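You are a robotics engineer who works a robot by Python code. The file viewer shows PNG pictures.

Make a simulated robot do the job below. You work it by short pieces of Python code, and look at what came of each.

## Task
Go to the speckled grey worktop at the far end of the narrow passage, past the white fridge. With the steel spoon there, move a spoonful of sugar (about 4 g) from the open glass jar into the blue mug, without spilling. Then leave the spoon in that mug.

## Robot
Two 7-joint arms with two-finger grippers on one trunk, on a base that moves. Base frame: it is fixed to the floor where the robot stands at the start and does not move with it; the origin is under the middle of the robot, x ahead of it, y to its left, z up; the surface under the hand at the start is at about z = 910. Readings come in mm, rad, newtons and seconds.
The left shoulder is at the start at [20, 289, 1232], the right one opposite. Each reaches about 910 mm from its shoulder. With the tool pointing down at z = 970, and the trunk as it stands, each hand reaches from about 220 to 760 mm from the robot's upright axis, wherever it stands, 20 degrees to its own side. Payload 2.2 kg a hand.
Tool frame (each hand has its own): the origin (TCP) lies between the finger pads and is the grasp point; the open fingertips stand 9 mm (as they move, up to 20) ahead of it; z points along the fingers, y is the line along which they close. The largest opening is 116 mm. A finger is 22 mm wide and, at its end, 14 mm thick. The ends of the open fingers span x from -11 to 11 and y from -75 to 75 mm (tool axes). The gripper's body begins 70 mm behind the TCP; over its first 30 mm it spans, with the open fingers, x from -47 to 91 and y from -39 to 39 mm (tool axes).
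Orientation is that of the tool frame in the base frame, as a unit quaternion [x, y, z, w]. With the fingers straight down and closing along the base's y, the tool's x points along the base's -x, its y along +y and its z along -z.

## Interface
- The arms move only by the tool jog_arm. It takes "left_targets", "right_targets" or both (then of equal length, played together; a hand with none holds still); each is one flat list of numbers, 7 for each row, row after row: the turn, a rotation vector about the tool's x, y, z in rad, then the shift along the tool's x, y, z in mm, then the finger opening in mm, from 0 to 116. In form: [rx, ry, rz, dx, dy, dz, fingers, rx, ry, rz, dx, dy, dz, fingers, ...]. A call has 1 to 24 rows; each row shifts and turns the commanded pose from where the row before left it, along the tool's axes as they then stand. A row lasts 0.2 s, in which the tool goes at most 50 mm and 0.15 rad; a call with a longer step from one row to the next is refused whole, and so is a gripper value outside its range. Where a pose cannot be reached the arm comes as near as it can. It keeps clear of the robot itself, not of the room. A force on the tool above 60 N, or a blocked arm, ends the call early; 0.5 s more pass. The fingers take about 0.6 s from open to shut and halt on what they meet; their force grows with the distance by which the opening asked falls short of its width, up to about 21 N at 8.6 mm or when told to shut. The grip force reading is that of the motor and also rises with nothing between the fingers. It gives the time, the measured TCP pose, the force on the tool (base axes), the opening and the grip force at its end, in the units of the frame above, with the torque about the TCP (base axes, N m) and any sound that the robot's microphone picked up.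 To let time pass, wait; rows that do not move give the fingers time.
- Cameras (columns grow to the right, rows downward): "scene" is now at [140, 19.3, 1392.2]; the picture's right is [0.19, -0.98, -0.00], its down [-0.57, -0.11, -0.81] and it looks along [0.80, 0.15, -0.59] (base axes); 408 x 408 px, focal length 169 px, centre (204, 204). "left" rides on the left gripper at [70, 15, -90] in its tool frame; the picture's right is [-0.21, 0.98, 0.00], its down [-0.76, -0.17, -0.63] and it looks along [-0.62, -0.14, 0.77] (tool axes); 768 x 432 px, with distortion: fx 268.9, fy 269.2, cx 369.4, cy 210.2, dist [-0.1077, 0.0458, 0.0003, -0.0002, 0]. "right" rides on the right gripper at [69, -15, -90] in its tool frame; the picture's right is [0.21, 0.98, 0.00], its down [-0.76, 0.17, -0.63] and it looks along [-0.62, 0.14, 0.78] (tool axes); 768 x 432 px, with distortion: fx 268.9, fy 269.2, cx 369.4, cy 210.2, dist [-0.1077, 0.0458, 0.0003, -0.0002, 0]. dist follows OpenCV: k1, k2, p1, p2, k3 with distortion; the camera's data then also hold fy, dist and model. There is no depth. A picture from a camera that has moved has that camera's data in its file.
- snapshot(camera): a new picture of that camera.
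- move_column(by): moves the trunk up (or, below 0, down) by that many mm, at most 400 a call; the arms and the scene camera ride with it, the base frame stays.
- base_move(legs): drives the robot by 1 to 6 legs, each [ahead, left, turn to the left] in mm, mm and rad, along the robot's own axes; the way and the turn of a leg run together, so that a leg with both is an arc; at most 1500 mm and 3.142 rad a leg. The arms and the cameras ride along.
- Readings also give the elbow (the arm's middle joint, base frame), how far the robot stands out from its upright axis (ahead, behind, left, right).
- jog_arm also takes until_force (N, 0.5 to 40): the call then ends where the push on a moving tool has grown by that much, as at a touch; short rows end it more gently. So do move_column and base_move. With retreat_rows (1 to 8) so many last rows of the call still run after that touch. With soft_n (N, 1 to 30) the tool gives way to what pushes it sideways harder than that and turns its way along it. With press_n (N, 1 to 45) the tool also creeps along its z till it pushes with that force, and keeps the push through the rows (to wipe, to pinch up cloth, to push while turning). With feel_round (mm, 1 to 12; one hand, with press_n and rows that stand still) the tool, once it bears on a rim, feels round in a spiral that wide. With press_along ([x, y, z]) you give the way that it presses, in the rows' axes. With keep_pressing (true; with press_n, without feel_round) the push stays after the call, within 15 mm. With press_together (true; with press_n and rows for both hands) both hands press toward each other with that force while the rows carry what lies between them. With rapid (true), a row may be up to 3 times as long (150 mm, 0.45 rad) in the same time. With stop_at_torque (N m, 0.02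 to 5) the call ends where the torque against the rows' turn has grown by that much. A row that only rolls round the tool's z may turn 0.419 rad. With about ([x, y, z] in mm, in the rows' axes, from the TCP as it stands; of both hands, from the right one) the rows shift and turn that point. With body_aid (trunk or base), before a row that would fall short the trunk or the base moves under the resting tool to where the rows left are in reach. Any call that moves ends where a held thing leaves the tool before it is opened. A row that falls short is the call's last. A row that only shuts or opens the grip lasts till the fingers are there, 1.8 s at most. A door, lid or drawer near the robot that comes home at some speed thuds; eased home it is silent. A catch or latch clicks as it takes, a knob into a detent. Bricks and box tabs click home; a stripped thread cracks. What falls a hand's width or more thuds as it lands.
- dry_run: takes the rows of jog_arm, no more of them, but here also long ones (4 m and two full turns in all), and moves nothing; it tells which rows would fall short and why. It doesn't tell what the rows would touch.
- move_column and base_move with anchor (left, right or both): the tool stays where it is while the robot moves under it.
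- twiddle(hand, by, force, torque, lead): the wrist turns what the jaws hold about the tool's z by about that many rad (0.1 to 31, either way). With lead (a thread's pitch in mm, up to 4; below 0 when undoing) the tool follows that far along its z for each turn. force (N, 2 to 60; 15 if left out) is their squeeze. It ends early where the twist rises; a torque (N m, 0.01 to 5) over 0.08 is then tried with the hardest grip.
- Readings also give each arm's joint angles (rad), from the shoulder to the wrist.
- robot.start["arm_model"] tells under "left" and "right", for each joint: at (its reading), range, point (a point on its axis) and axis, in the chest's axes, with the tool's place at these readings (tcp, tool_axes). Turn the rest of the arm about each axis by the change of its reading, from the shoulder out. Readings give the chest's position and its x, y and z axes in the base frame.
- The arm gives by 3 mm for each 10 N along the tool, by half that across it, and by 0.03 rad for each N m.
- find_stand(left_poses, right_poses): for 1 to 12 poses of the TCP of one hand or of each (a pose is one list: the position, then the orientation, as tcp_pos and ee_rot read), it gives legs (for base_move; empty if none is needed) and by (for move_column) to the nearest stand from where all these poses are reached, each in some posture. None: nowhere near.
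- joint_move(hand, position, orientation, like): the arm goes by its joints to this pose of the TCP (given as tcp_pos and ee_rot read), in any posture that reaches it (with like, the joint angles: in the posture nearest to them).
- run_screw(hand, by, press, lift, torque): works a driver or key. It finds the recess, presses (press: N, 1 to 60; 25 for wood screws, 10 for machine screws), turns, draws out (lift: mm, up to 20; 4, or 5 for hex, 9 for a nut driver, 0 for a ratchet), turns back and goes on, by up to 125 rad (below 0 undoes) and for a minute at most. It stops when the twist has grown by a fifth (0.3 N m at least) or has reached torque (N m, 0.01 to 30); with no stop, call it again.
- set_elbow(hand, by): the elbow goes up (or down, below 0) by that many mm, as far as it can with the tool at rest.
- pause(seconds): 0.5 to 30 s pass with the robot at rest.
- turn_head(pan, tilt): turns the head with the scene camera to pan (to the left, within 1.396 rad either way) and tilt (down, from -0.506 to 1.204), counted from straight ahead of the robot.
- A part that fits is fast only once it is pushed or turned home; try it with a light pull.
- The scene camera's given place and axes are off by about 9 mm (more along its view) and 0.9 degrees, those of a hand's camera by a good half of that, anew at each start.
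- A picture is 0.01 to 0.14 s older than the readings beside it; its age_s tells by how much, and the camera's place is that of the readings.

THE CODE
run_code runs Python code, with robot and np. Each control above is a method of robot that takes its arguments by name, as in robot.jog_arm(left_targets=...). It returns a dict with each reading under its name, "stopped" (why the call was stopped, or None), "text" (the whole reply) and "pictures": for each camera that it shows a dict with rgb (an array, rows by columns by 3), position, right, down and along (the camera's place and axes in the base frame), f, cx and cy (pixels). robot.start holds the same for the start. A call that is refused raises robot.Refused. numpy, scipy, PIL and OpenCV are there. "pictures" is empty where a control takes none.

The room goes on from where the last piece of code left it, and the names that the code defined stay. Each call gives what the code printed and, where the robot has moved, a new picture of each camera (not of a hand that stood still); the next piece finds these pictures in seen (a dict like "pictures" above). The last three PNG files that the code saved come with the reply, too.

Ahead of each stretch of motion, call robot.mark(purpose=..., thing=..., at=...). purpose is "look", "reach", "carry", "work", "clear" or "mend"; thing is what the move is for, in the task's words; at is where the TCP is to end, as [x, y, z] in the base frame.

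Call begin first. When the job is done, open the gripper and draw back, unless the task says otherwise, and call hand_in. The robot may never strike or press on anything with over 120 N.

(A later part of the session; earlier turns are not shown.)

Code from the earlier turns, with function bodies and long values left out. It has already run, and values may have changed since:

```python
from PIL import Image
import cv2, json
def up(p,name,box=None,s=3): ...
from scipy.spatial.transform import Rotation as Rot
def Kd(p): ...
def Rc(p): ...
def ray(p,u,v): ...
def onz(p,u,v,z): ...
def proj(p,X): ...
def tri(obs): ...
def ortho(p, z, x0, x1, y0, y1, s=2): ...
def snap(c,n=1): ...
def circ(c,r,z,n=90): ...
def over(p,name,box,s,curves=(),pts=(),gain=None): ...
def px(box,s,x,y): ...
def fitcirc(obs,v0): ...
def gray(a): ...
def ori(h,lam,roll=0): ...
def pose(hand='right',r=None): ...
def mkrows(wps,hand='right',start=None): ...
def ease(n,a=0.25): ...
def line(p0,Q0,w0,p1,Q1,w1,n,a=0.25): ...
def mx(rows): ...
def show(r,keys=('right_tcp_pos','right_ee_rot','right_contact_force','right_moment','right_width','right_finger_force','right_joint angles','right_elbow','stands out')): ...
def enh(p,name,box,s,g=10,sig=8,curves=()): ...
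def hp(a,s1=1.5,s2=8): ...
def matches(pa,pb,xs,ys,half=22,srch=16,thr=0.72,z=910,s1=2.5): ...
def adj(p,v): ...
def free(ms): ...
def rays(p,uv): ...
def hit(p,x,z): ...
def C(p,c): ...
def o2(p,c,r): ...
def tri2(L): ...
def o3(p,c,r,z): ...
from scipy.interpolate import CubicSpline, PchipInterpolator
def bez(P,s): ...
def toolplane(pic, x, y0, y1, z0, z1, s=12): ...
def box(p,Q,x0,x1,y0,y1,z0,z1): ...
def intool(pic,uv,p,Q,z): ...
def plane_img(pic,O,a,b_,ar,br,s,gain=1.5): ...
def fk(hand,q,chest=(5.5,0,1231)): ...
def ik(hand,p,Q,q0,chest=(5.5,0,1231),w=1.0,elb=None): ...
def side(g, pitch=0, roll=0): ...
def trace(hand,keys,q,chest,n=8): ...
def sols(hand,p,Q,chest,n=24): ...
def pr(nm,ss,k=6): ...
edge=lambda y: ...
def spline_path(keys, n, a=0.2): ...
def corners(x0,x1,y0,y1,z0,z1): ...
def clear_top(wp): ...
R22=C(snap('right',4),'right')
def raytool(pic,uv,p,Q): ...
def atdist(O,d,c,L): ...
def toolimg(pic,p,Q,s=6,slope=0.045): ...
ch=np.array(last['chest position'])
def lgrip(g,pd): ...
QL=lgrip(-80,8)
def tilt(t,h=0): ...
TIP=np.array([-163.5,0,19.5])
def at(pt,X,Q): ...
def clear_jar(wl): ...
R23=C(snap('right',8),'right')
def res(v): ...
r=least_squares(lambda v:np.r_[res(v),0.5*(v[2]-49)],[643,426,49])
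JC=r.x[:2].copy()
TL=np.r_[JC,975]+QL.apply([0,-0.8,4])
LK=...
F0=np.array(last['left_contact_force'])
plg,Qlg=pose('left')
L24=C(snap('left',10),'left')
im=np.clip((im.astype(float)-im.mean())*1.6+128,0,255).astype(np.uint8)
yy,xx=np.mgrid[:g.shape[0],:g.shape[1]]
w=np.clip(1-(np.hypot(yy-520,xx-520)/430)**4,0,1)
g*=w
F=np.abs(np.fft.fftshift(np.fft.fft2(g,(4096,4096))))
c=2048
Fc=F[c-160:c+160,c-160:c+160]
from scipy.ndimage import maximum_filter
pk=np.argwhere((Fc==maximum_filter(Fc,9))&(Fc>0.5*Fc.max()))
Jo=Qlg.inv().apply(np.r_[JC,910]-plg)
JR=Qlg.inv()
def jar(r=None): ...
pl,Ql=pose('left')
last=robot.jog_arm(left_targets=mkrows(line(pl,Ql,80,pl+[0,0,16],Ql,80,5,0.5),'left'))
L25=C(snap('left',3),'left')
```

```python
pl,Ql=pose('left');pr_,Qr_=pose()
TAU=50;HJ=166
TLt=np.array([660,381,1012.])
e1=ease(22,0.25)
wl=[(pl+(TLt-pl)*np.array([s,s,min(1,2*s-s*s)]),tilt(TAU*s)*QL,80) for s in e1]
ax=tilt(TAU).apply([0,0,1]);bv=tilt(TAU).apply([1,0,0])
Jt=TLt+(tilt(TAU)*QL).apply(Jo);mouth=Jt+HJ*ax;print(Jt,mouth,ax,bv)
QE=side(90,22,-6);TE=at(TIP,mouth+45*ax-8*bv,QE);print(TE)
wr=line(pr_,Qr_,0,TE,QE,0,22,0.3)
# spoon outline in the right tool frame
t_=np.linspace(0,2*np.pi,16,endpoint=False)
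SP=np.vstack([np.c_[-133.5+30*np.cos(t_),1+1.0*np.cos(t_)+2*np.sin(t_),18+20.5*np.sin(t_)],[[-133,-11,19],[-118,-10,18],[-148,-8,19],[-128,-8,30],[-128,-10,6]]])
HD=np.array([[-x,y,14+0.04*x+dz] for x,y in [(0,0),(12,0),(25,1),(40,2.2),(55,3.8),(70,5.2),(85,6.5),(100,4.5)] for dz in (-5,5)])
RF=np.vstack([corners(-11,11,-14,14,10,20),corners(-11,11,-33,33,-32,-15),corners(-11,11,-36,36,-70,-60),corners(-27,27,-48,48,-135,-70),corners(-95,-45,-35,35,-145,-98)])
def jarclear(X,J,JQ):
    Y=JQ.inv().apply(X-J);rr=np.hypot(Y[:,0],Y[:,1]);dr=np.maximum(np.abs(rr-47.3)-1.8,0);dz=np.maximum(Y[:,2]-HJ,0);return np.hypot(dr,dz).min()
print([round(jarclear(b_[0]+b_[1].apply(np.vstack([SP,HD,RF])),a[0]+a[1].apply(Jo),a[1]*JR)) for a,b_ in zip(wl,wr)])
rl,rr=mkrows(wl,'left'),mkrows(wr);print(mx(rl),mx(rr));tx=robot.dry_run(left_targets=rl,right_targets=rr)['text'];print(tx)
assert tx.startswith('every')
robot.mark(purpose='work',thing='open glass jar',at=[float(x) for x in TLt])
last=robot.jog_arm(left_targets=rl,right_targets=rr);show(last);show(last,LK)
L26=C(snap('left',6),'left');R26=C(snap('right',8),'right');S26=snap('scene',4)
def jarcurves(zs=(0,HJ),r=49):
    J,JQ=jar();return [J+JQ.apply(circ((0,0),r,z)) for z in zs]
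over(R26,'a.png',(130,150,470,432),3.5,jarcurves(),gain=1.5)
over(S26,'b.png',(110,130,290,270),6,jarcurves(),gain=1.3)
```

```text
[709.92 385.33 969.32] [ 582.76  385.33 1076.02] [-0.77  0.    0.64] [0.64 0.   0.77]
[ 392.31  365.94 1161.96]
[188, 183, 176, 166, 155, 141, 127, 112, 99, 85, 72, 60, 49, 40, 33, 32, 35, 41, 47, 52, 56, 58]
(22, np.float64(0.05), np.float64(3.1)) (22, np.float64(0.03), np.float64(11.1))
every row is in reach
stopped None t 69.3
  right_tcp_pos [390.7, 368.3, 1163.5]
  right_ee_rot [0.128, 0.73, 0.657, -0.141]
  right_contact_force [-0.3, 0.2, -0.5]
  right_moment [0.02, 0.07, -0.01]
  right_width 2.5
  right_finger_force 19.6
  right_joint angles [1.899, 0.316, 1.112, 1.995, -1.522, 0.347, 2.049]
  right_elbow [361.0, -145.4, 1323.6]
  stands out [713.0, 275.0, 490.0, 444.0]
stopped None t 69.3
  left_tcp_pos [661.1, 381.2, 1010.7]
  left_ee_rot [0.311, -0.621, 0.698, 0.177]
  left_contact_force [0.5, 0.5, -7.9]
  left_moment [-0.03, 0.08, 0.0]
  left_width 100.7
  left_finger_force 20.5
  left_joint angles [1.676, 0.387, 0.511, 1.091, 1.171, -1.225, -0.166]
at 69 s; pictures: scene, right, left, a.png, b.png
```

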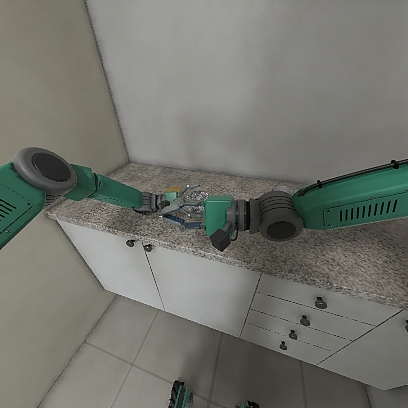

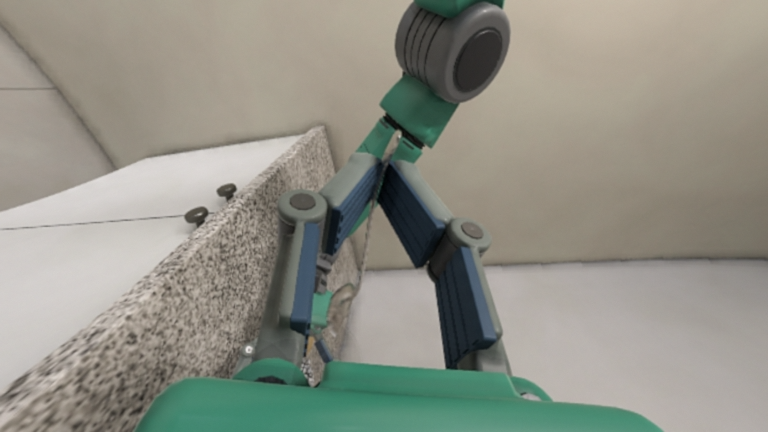

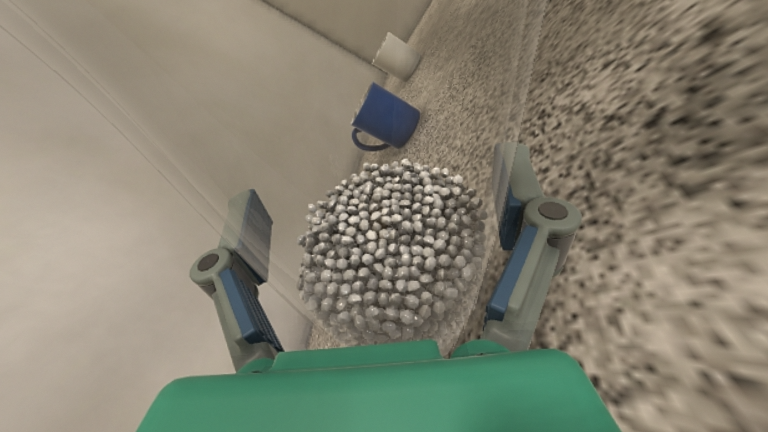

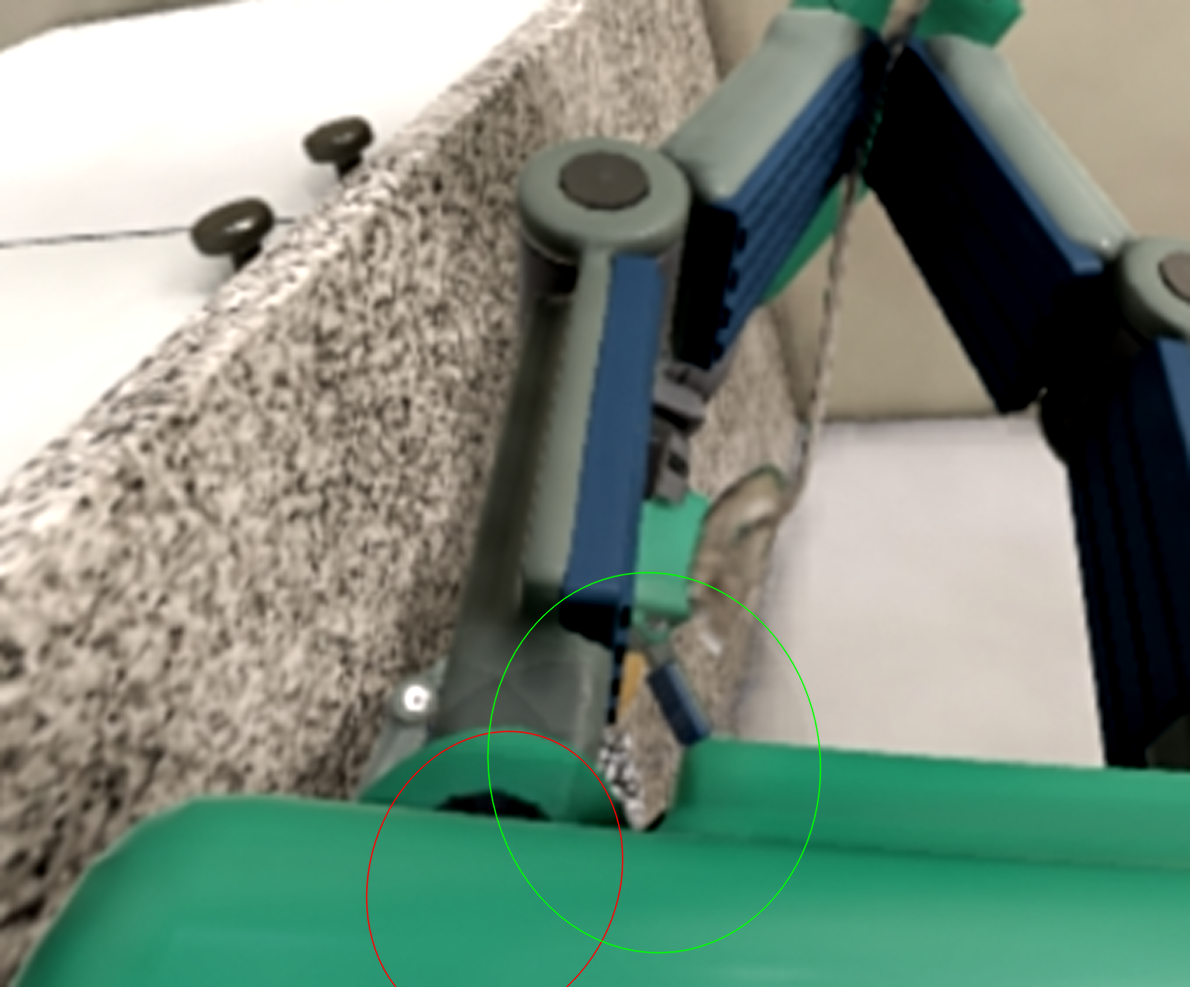

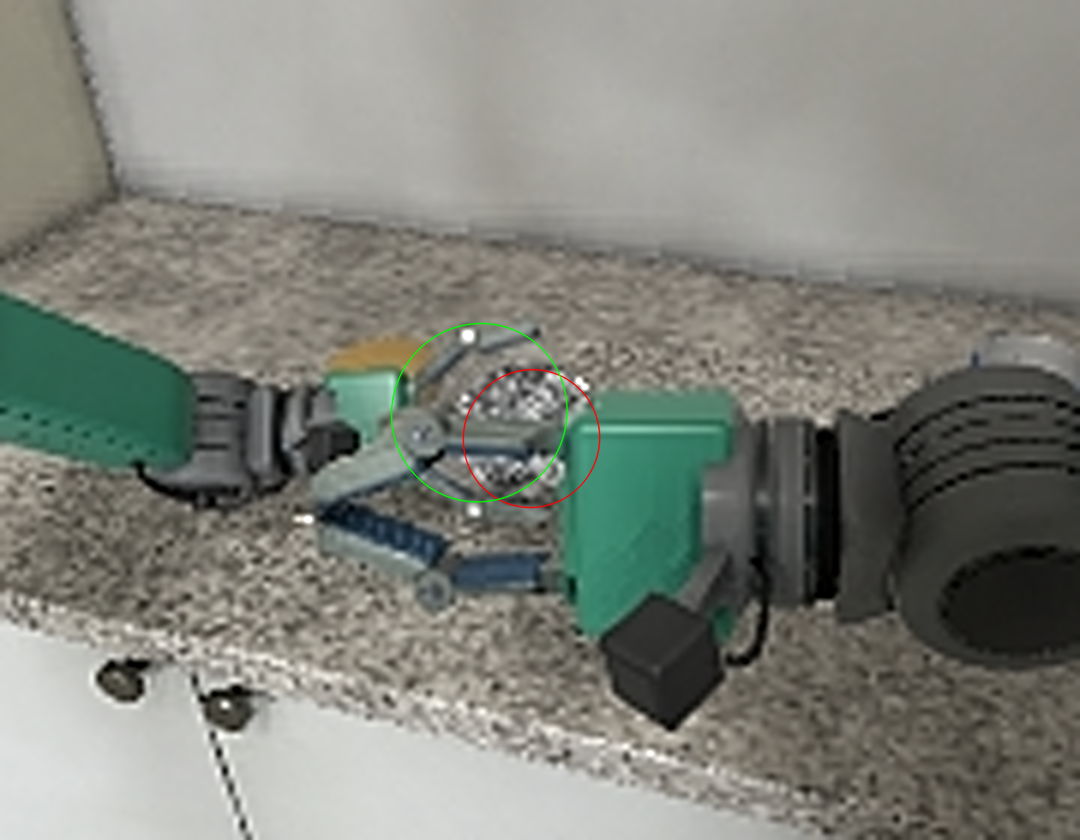

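```python
J,JQ=jar();ax=JQ.apply([0,0,1]);bv=JQ.apply([1,0,0]);cv_=JQ.apply([0,1,0]);print(J,ax,bv)
def jp(a,b,c=0): return J+a*ax+b*bv+c*cv_
def tipat(a,b,pitch,roll=0,c=0,g=90):
    Q=side(g,pitch-2,roll-6);return at(TIP,jp(a,b,c),Q),Q,0
HDd=np.array([[-x,np.interp(x,[0,12,25,55,85,100],[0,0,1,3.8,6.5,4.5]),14+0.04*x+dz] for x in range(0,101,4) for dz in (-5,5)])
ALL=np.vstack([SP,HDd,RF])
def chk(wp): return [round(jarclear(a+B.apply(ALL),J,JQ)) for a,B,_ in wp]
pr_,Qr_=pose()
T1,Q1,_=tipat(72,-8,26)
wp=line(pr_,Qr_,0,T1,Q1,0,14,0.35);print(chk(wp),T1)
rr=mkrows(wp);print(mx(rr),robot.dry_run(right_targets=rr)['text'])
assert min(chk(wp))>=8
robot.mark(purpose='work',thing='sugar',at=[float(x) for x in T1])
last=robot.jog_arm(right_targets=rr);show(last)
L27=C(snap('left',6),'left');R27=C(snap('right',4),'right');pr_,Qr_=pose()
def spooncurve():
    p,Q=pose();return [p+Q.apply(np.vstack([SP[:16],SP[:1]])),p+Q.apply(HDd[::2]),p+Q.apply(HDd[1::2])]
over(L27,'a.png',(230,0,560,330),3.5,spooncurve(),gain=1.3)
print(JQ.inv().apply(L27['position']-J),JQ.inv().apply(pr_+Qr_.apply(TIP)-J))
```

```text
[711.08 385.66 968.1 ] [-0.77 -0.01  0.64] [ 0.64 -0.01  0.77]
[58, 54, 47, 39, 31, 24, 19, 16, 15, 15, 15, 15, 15, 14] [ 502.23  365.83 1076.58]
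(14, np.float64(0.004), np.float64(14.1)) every row is in reach
stopped None t 73.0
  right_tcp_pos [502.6, 364.6, 1075.4]
  right_ee_rot [0.138, 0.728, 0.654, -0.154]
  right_contact_force [0.3, 0.4, -0.1]
  right_moment [0.02, 0.03, 0.01]
  right_width 2.5
  right_finger_force 19.2
  right_joint angles [1.824, 0.143, 0.857, 1.546, -1.944, 0.667, 2.531]
  right_elbow [377.3, -85.8, 1292.7]
  stands out [713.0, 274.0, 491.0, 390.0]
code4:12: RuntimeWarning: invalid value encountered in cast
  cv2.polylines(a,[np.round(uv*16).astype(np.int32)],False,cols[i%6],1,cv2.LINE_AA,4)
[-29.33  74.68 146.05] [-8.33 -1.16 71.06]
at 73 s; pictures: scene, right, a.png
```

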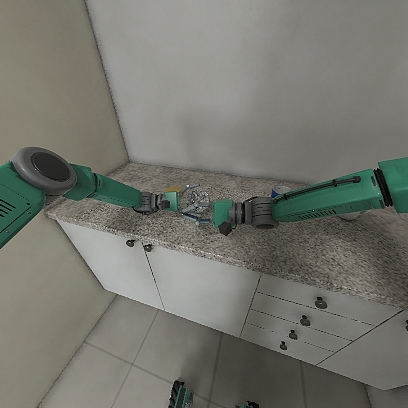

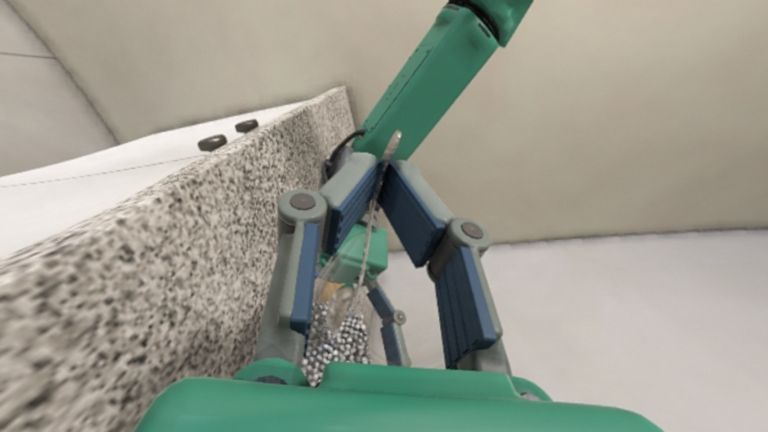

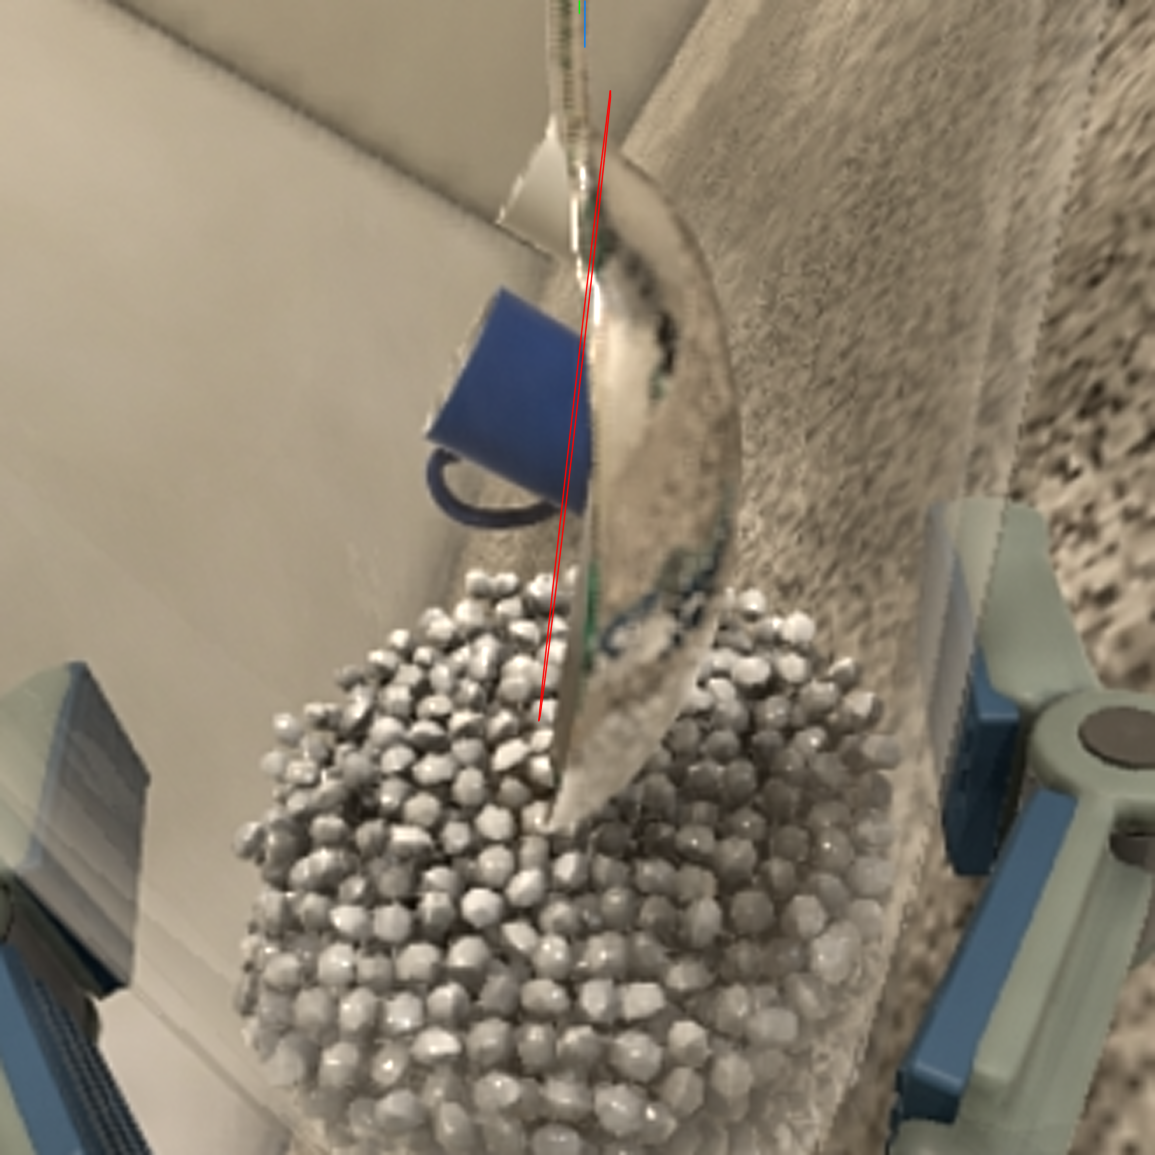

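```python
over(R27,'a.png',(295,260,385,390),9,spooncurve()[:1],gain=1.5)
tl=px((230,0),3.5,552,832)
X,e=tri([(L27,*tl),(R27,*px((270,110),5,325,1132))]);print(X,e,'tool',Qr_.inv().apply(X-pr_),'jar',JQ.inv().apply(X-J))
X,e=tri([(L27,*px((230,0),3.5,578,130)),(R27,*px((270,110),5,432,925))]);print(X,e,'tool',Qr_.inv().apply(X-pr_),'jar',JQ.inv().apply(X-J))
Image.fromarray(np.hstack([over(R23,None,(295,110,420,350),4),over(R27,None,(295,110,420,350),4)])).save('b.png')
print(Qr_.inv().apply(R27['position']-pr_),Qr_.inv().apply(R27['along']))
```

```text
[663.5  393.79 999.74] [np.float64(1.513934380691108), np.float64(1.513934380691182)] tool [-177.77   -0.96   29.38] jar [-6.37  8.48 56.74]
[ 598.62  391.83 1036.08] [np.float64(1.2533940643940196), np.float64(1.2533940643941255)] tool [-103.73    5.77   26.71] jar [-20.2    6.91 129.81]
[ 63.89 -19.51 -84.79] [-0.62  0.13  0.78]
at 73 s; pictures: a.png, b.png
```

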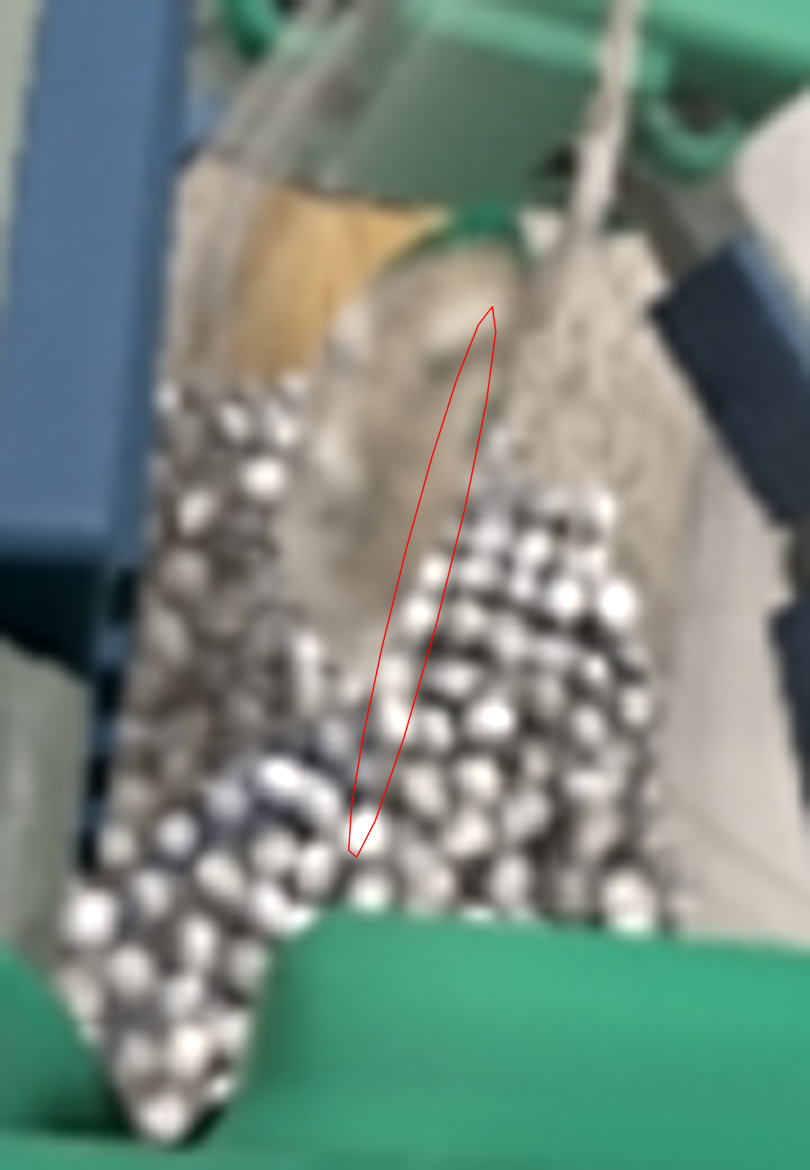

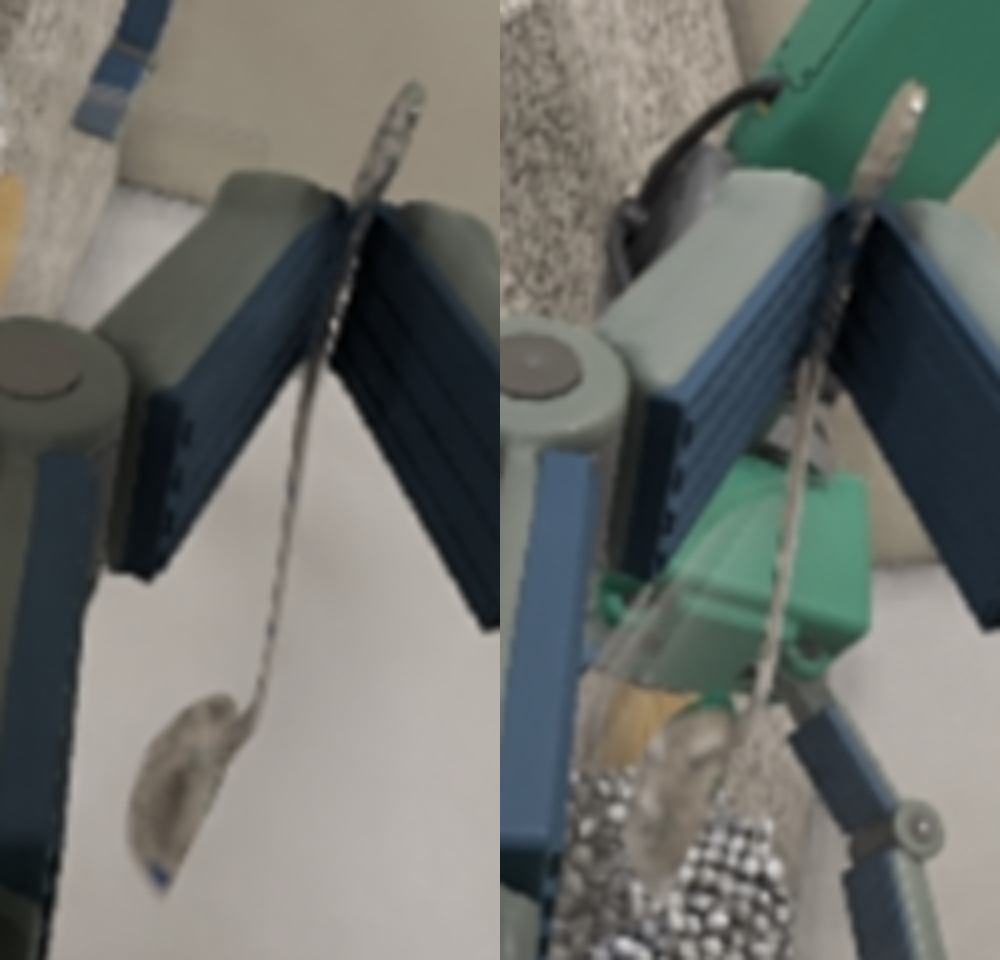

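```python
CR=np.array([63.7,-18.0,-84.6])
def planeN(pic,uv1,uv2,p,Q):
    O,d=raytool(pic,uv1,p,Q);O,d2=raytool(pic,uv2,p,Q);n=np.cross(d,d2);n/=np.linalg.norm(n);return O,n*np.sign(n[1]),d,d2
bL=(230,0)
OL,nL,dL1,dL2=planeN(L27,px(bL,3.5,592,300),px(bL,3.5,552,830),pr_,Qr_);print(OL,nL)
OR,nR,dR1,dR2=planeN(R27,px((270,110),5,405,975),px((270,110),5,327,1130),pr_,Qr_);print(OR,nR)
print('R cam off L plane',(CR-OL)@nL,'L cam off R plane',(OL-CR)@nR)
def bowlmodel(v):
    Rm=Rot.from_euler('y',v[3],degrees=True)*Rot.from_euler('z',v[4],degrees=True)*Rot.from_euler('x',v[5],degrees=True)
    t=np.linspace(0,2*np.pi,60);out=[]
    for f in (1,0.8,0.5):
        out.append(v[:3]+Rm.apply(np.c_[30*f*np.cos(t),np.full(60,-12*(1-f*f)),20.5*f*np.sin(t)]))
    return out,Rm
v=np.array([-136,1.2,31,7,4,-9.])
cs,Rm=bowlmodel(v);print(Rm.apply([0,1,0]))
cw=[pr_+Qr_.apply(c) for c in cs]
over(L27,'a.png',(330,0,480,260),4.5,cw,gain=1.3)
p23,Q23=np.array([420.6,198.5,1090.8]),None
q=dict(R27);q['f32']=R22['f32'];q['position']=pr_+Qr_.apply(CR)
over(q,'b.png',(310,270,380,350),12,cw,gain=1.5)
```

```text
[-85.33   9.36  94.44] [-0.07  0.99 -0.08]
[ 63.89 -19.51 -84.79] [-0.09  0.93 -0.35]
R cam off L plane -24.70667191276383 L cam off R plane -24.41679378778366
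[-0.09  0.99 -0.15]
at 73 s; pictures: a.png, b.png
```

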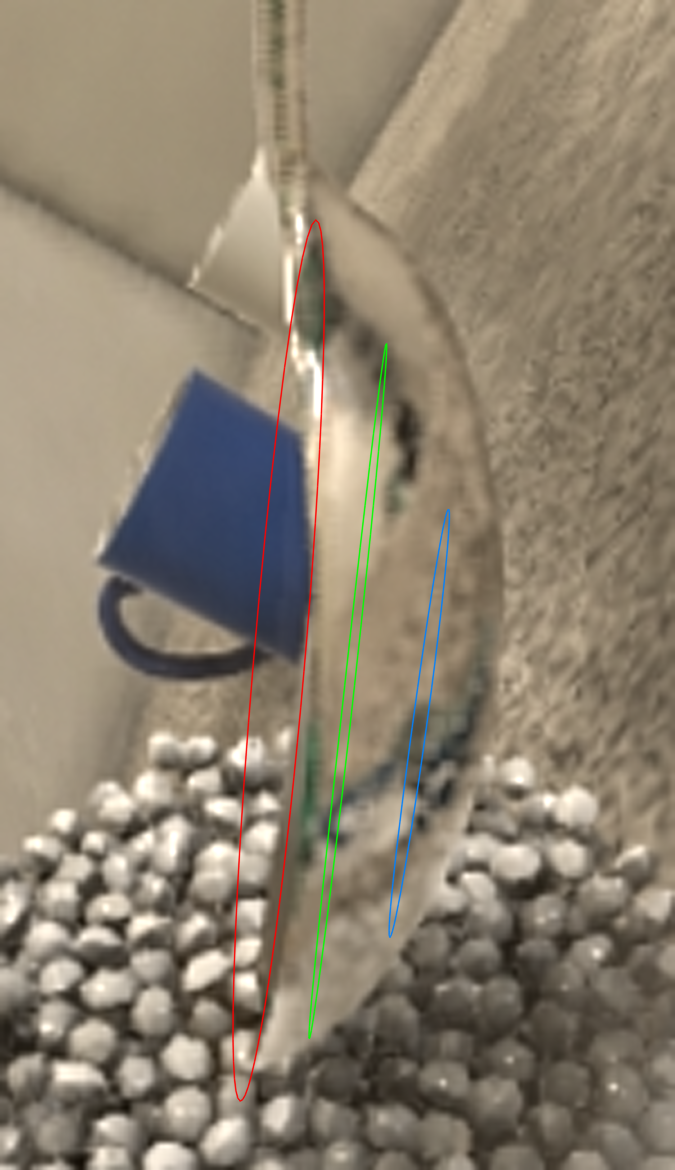

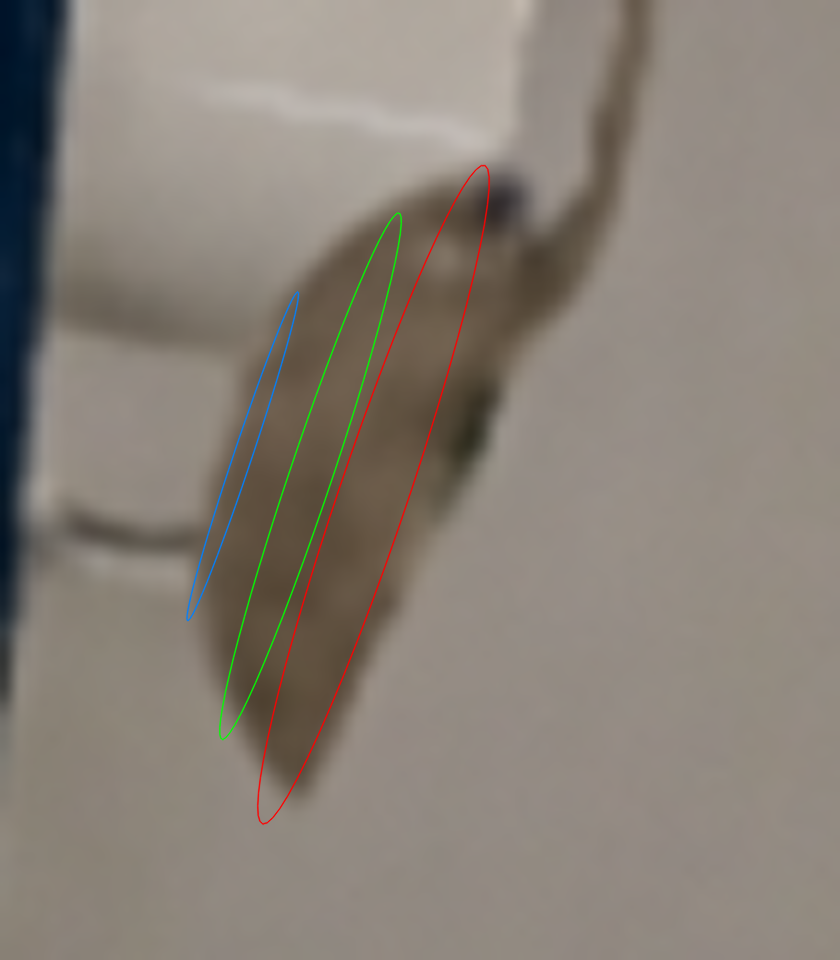

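```python
sx=np.array([-0.99,-0.06,0.12]);sx/=np.linalg.norm(sx);sz=np.array([-0.07,0.99,-0.09]);sz-=sx*(sz@sx);sz/=np.linalg.norm(sz)
QS=Rot.from_matrix(np.c_[sx,np.cross(sz,sx),sz]);BOWL=np.array([-134.5,1.5,30]);TIP=BOWL+30*sx
def sori(h,pitch,roll=0): return Rot.from_euler('z',h,degrees=True)*Rot.from_euler('y',pitch,degrees=True)*Rot.from_euler('x',roll,degrees=True)*QS.inv()
t_=np.linspace(0,2*np.pi,24,endpoint=False)
SP=np.vstack([BOWL+QS.apply(np.c_[30*f*np.cos(t_),20.5*f*np.sin(t_),np.full(24,-13*np.sqrt(1-f*f))]) for f in (1,0.85,0.6,0.2)])
HDd=np.array([[-x,np.interp(x,[0,12,25,55,85,100],[0,0,0.5,3.3,6.5,5])+dy,14+0.122*x+dz] for x in range(0,101,4) for dz in (-6,6) for dy in (-1.5,1.5)])
ALL=np.vstack([SP,HDd,RF])
def spooncurve():
    p,Q=pose();return [p+Q.apply(np.vstack([SP[:24],SP[:1]]))]
print('now',(Qr_*QS).as_euler('ZYX',degrees=True))
J0,JQ0=jar();pl,Ql=pose('left')
SH=np.array([-50,0,0.])
J=J0+SH;JQ=JQ0;ax=JQ.apply([0,0,1]);bv=JQ.apply([1,0,0]);cv_=JQ.apply([0,1,0])
def tipat(a,b,pitch,roll=0,c=0,h=0):
    Q=sori(h,pitch,roll);return at(TIP,jp(a,b,c),Q),Q,0
e1=ease(14,0.35)
wl=[(J0+SH*s+Rot.from_rotvec(-np.radians(35*s)*ax).apply(pl-J0),Rot.from_rotvec(-np.radians(35*s)*ax)*Ql,80) for s in e1]
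T1,Q1,_=tipat(72,0,28)
wr=line(pr_,Qr_,0,T1,Q1,0,14,0.35)
print([round(jarclear(b_[0]+b_[1].apply(ALL),a[0]+a[1].apply(Jo),a[1]*JR)) for a,b_ in zip(wl,wr)])
nxt=[tipat(38,5,28),tipat(60,20,18),tipat(88,22,7)];print(chk(nxt))
rl,rr=mkrows(wl+[wl[-1]]*3,'left'),mkrows(wr+nxt);print(mx(rl),mx(rr));print(robot.dry_run(left_targets=rl,right_targets=rr)['text'])
q=np.array(last['left_joint angles'])
for a,B,_ in wl: q,e,el=ik('left',a,B,q,ch)
print(q,e,el,wl[-1][0])
q=np.array(last['right_joint angles'])
for a,B,_ in wr+nxt[:1]: q,e,el=ik('right',a,B,q,ch)
print(q,e,el)
```

```text
now [ 7.38 27.85  2.51]
[10, 11, 11, 12, 13, 14, 15, 16, 17, 18, 19, 20, 20, 20]
[13, 13, 10]
(17, np.float64(0.061), np.float64(5.1)) (17, np.float64(0.192), np.float64(34.4))
every row is in reach
[ 1.83  0.22  0.25  1.02  0.81 -1.34  0.02] 3.4161059103904876e-05 [ 372.46  586.99 1294.56] [ 609.66  381.62 1008.87]
[ 1.75  0.18  0.94  1.64 -1.74  0.48  2.27] 0.004201625316635043 [ 379.75 -101.99 1279.68]
at 73 s; pictures: scene
```

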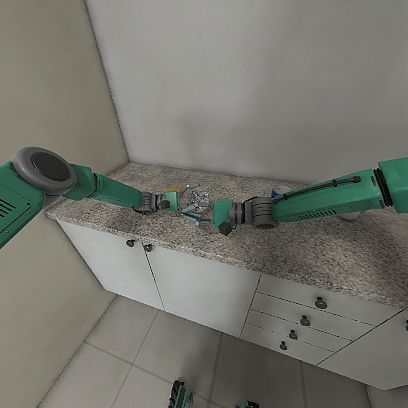

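```python
robot.mark(purpose='work',thing='sugar',at=[float(x) for x in T1])
last=robot.jog_arm(left_targets=mkrows(wl,'left'),right_targets=mkrows(wr));show(last);show(last,LK)
L28=C(snap('left',6),'left');pr_,Qr_=pose()
def upd():
    global J,JQ,ax,bv,cv_
    J,JQ=jar();ax=JQ.apply([0,0,1]);cv_=np.cross(ax,[0,0,1.]);cv_/=np.linalg.norm(cv_);bv=np.cross(cv_,ax)
def injar(X): X=np.array(X)-J;return np.array([X@ax,X@bv,X@cv_])
upd();print(J,ax,bv,cv_,injar(pr_+Qr_.apply(TIP)),injar(L28['position']))
over(L28,'a.png',(230,0,560,340),3.3,spooncurve()+[J+JQ.apply(circ((0,0),45.5,55))],gain=1.3)
```

```text
stopped None t 76.3
  right_tcp_pos [456.5, 370.9, 1084.9]
  right_ee_rot [0.178, 0.732, 0.647, -0.117]
  right_contact_force [-0.6, 0.9, 0.4]
  right_moment [-0.04, 0.04, 0.01]
  right_width 2.5
  right_finger_force 19.4
  right_joint angles [1.752, 0.265, 1.058, 1.798, -1.614, 0.358, 2.093]
  right_elbow [373.9, -129.3, 1269.5]
  stands out [701.0, 274.0, 434.0, 426.0]
stopped None t 76.3
  left_tcp_pos [609.4, 380.9, 1009.4]
  left_ee_rot [-0.22, 0.812, -0.488, -0.232]
  left_contact_force [0.1, -0.4, -7.0]
  left_moment [-0.02, 0.07, -0.02]
  left_width 100.7
  left_finger_force 20.1
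  left_joint angles [1.887, 0.236, 0.26, 1.105, 0.796, -1.299, 0.014]
[660.93 385.12 968.66] [-0.77 -0.01  0.64] [0.64 0.01 0.77] [-0.01  1.    0.  ] [69.99  0.68  1.71] [145.09  19.41  77.36]
at 77 s; pictures: scene, right, left, a.png
```

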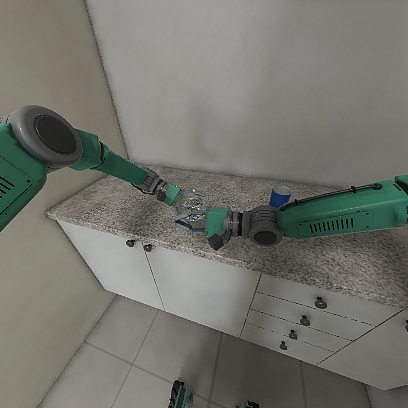

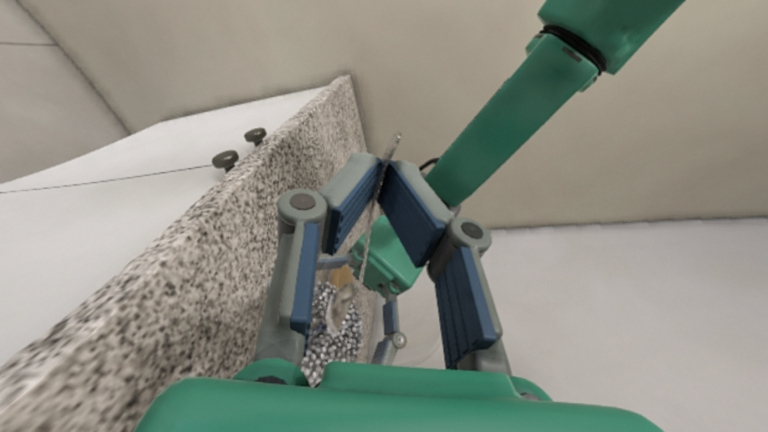

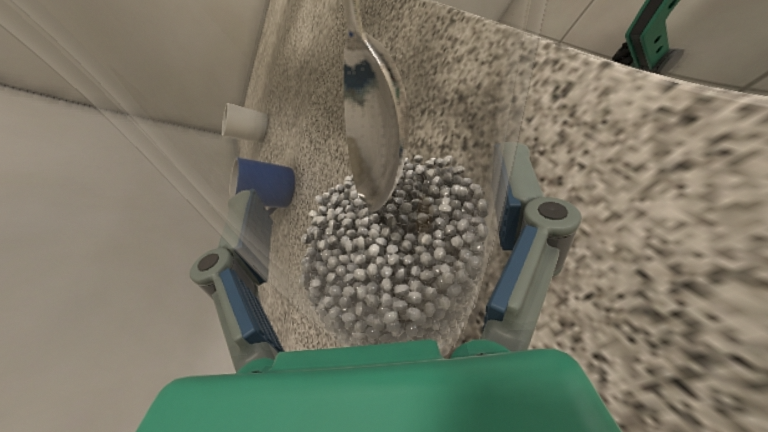

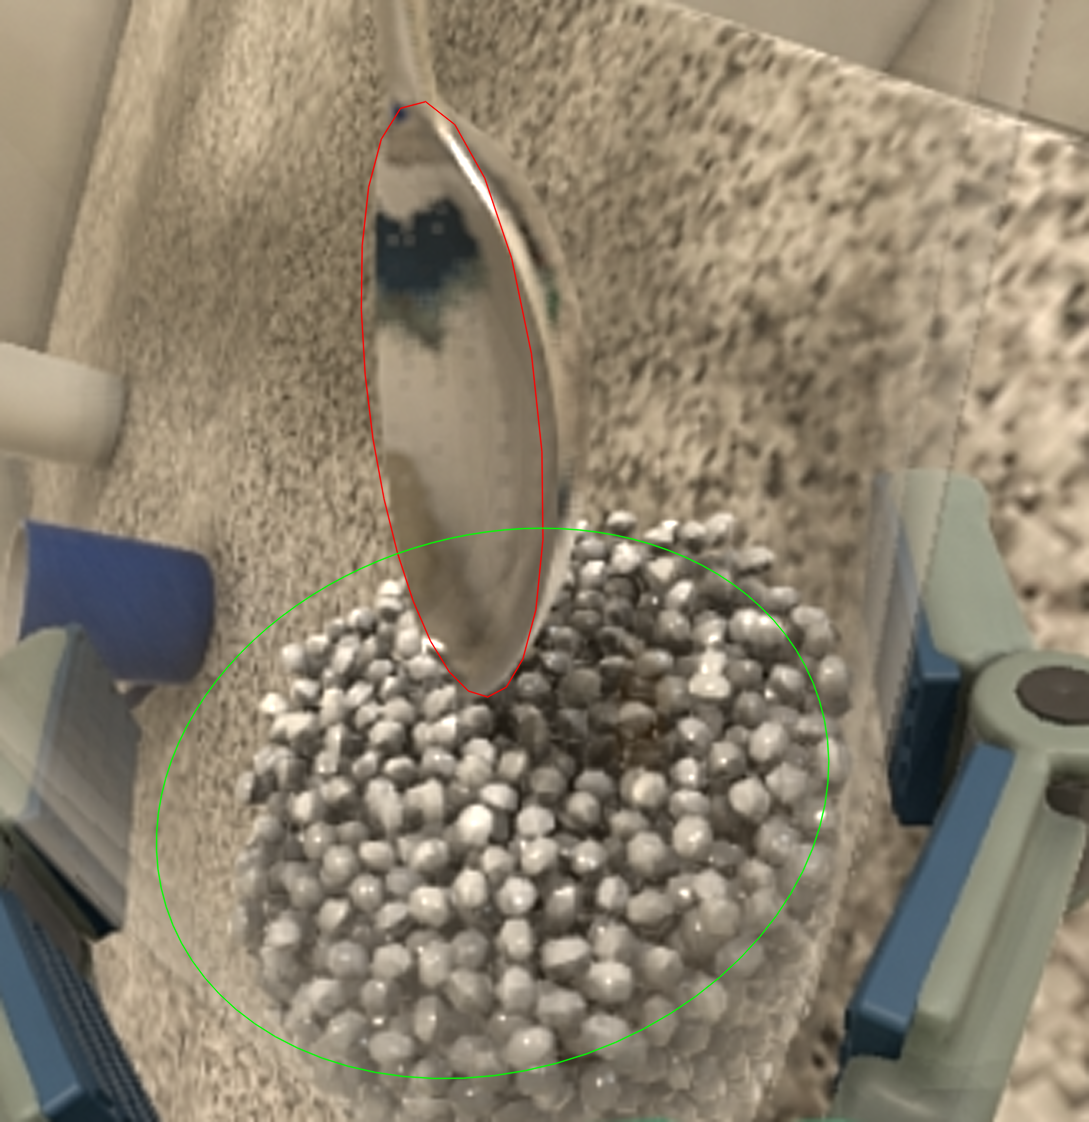

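```python
def jarpath(keys,n,a=0.15):
    # keys: (t,a,b,pitch,roll)
    K=np.array(keys,float);f=PchipInterpolator(K[:,0]/K[-1,0],K[:,1:])
    return [tipat(*f(min(s,1))) for s in ease(n,a)]
def state():
    p,Q=pose();j=injar(p+Q.apply(TIP));e=(Q*QS).as_euler('ZYX',degrees=True);return j[0],j[1],e[1],e[2]
wp=jarpath([(0,*state()),(0.33,35,5,28,0),(0.66,58,21,18,0),(1,84,23,7,0)],24,0.1)
print(chk(wp));rr=mkrows(wp);print(mx(rr))
assert min(chk(wp))>=6
robot.mark(purpose='work',thing='sugar',at=[float(x) for x in wp[-1][0]])
last=robot.jog_arm(right_targets=rr,until_force=5);show(last);upd();print(state())
L29=C(snap('left',6),'left');R29=C(snap('right',4),'right')
over(L29,'a.png',(230,0,560,340),3.3,spooncurve(),gain=1.3)
over(L29,'b.png',(240,0,420,220),5.5,gain=1.4)
over(R29,'c.png',(295,260,385,390),8,gain=1.4)
```

```text
[19, 17, 15, 13, 12, 11, 11, 12, 13, 13, 14, 14, 14, 14, 14, 13, 12, 11, 10, 9, 9, 8, 8, 8]
(24, np.float64(0.032), np.float64(7.3))
stopped None t 82.9
  right_tcp_pos [443.7, 371.9, 1052.8]
  right_ee_rot [0.061, 0.739, 0.67, 0.021]
  right_contact_force [0.2, -0.5, 0.2]
  right_moment [-0.03, 0.04, -0.01]
  right_width 2.5
  right_finger_force 19.8
  right_joint angles [1.62, 0.291, 1.108, 1.834, -1.379, 0.358, 1.374]
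  right_elbow [376.5, -136.4, 1224.0]
  stands out [701.0, 274.0, 431.0, 435.0]
(np.float64(85.14083666117978), np.float64(23.042188765857997), np.float64(7.009852884861173), np.float64(0.2104531598495355))
at 83 s; pictures: scene, right, a.png, b.png, c.png
```

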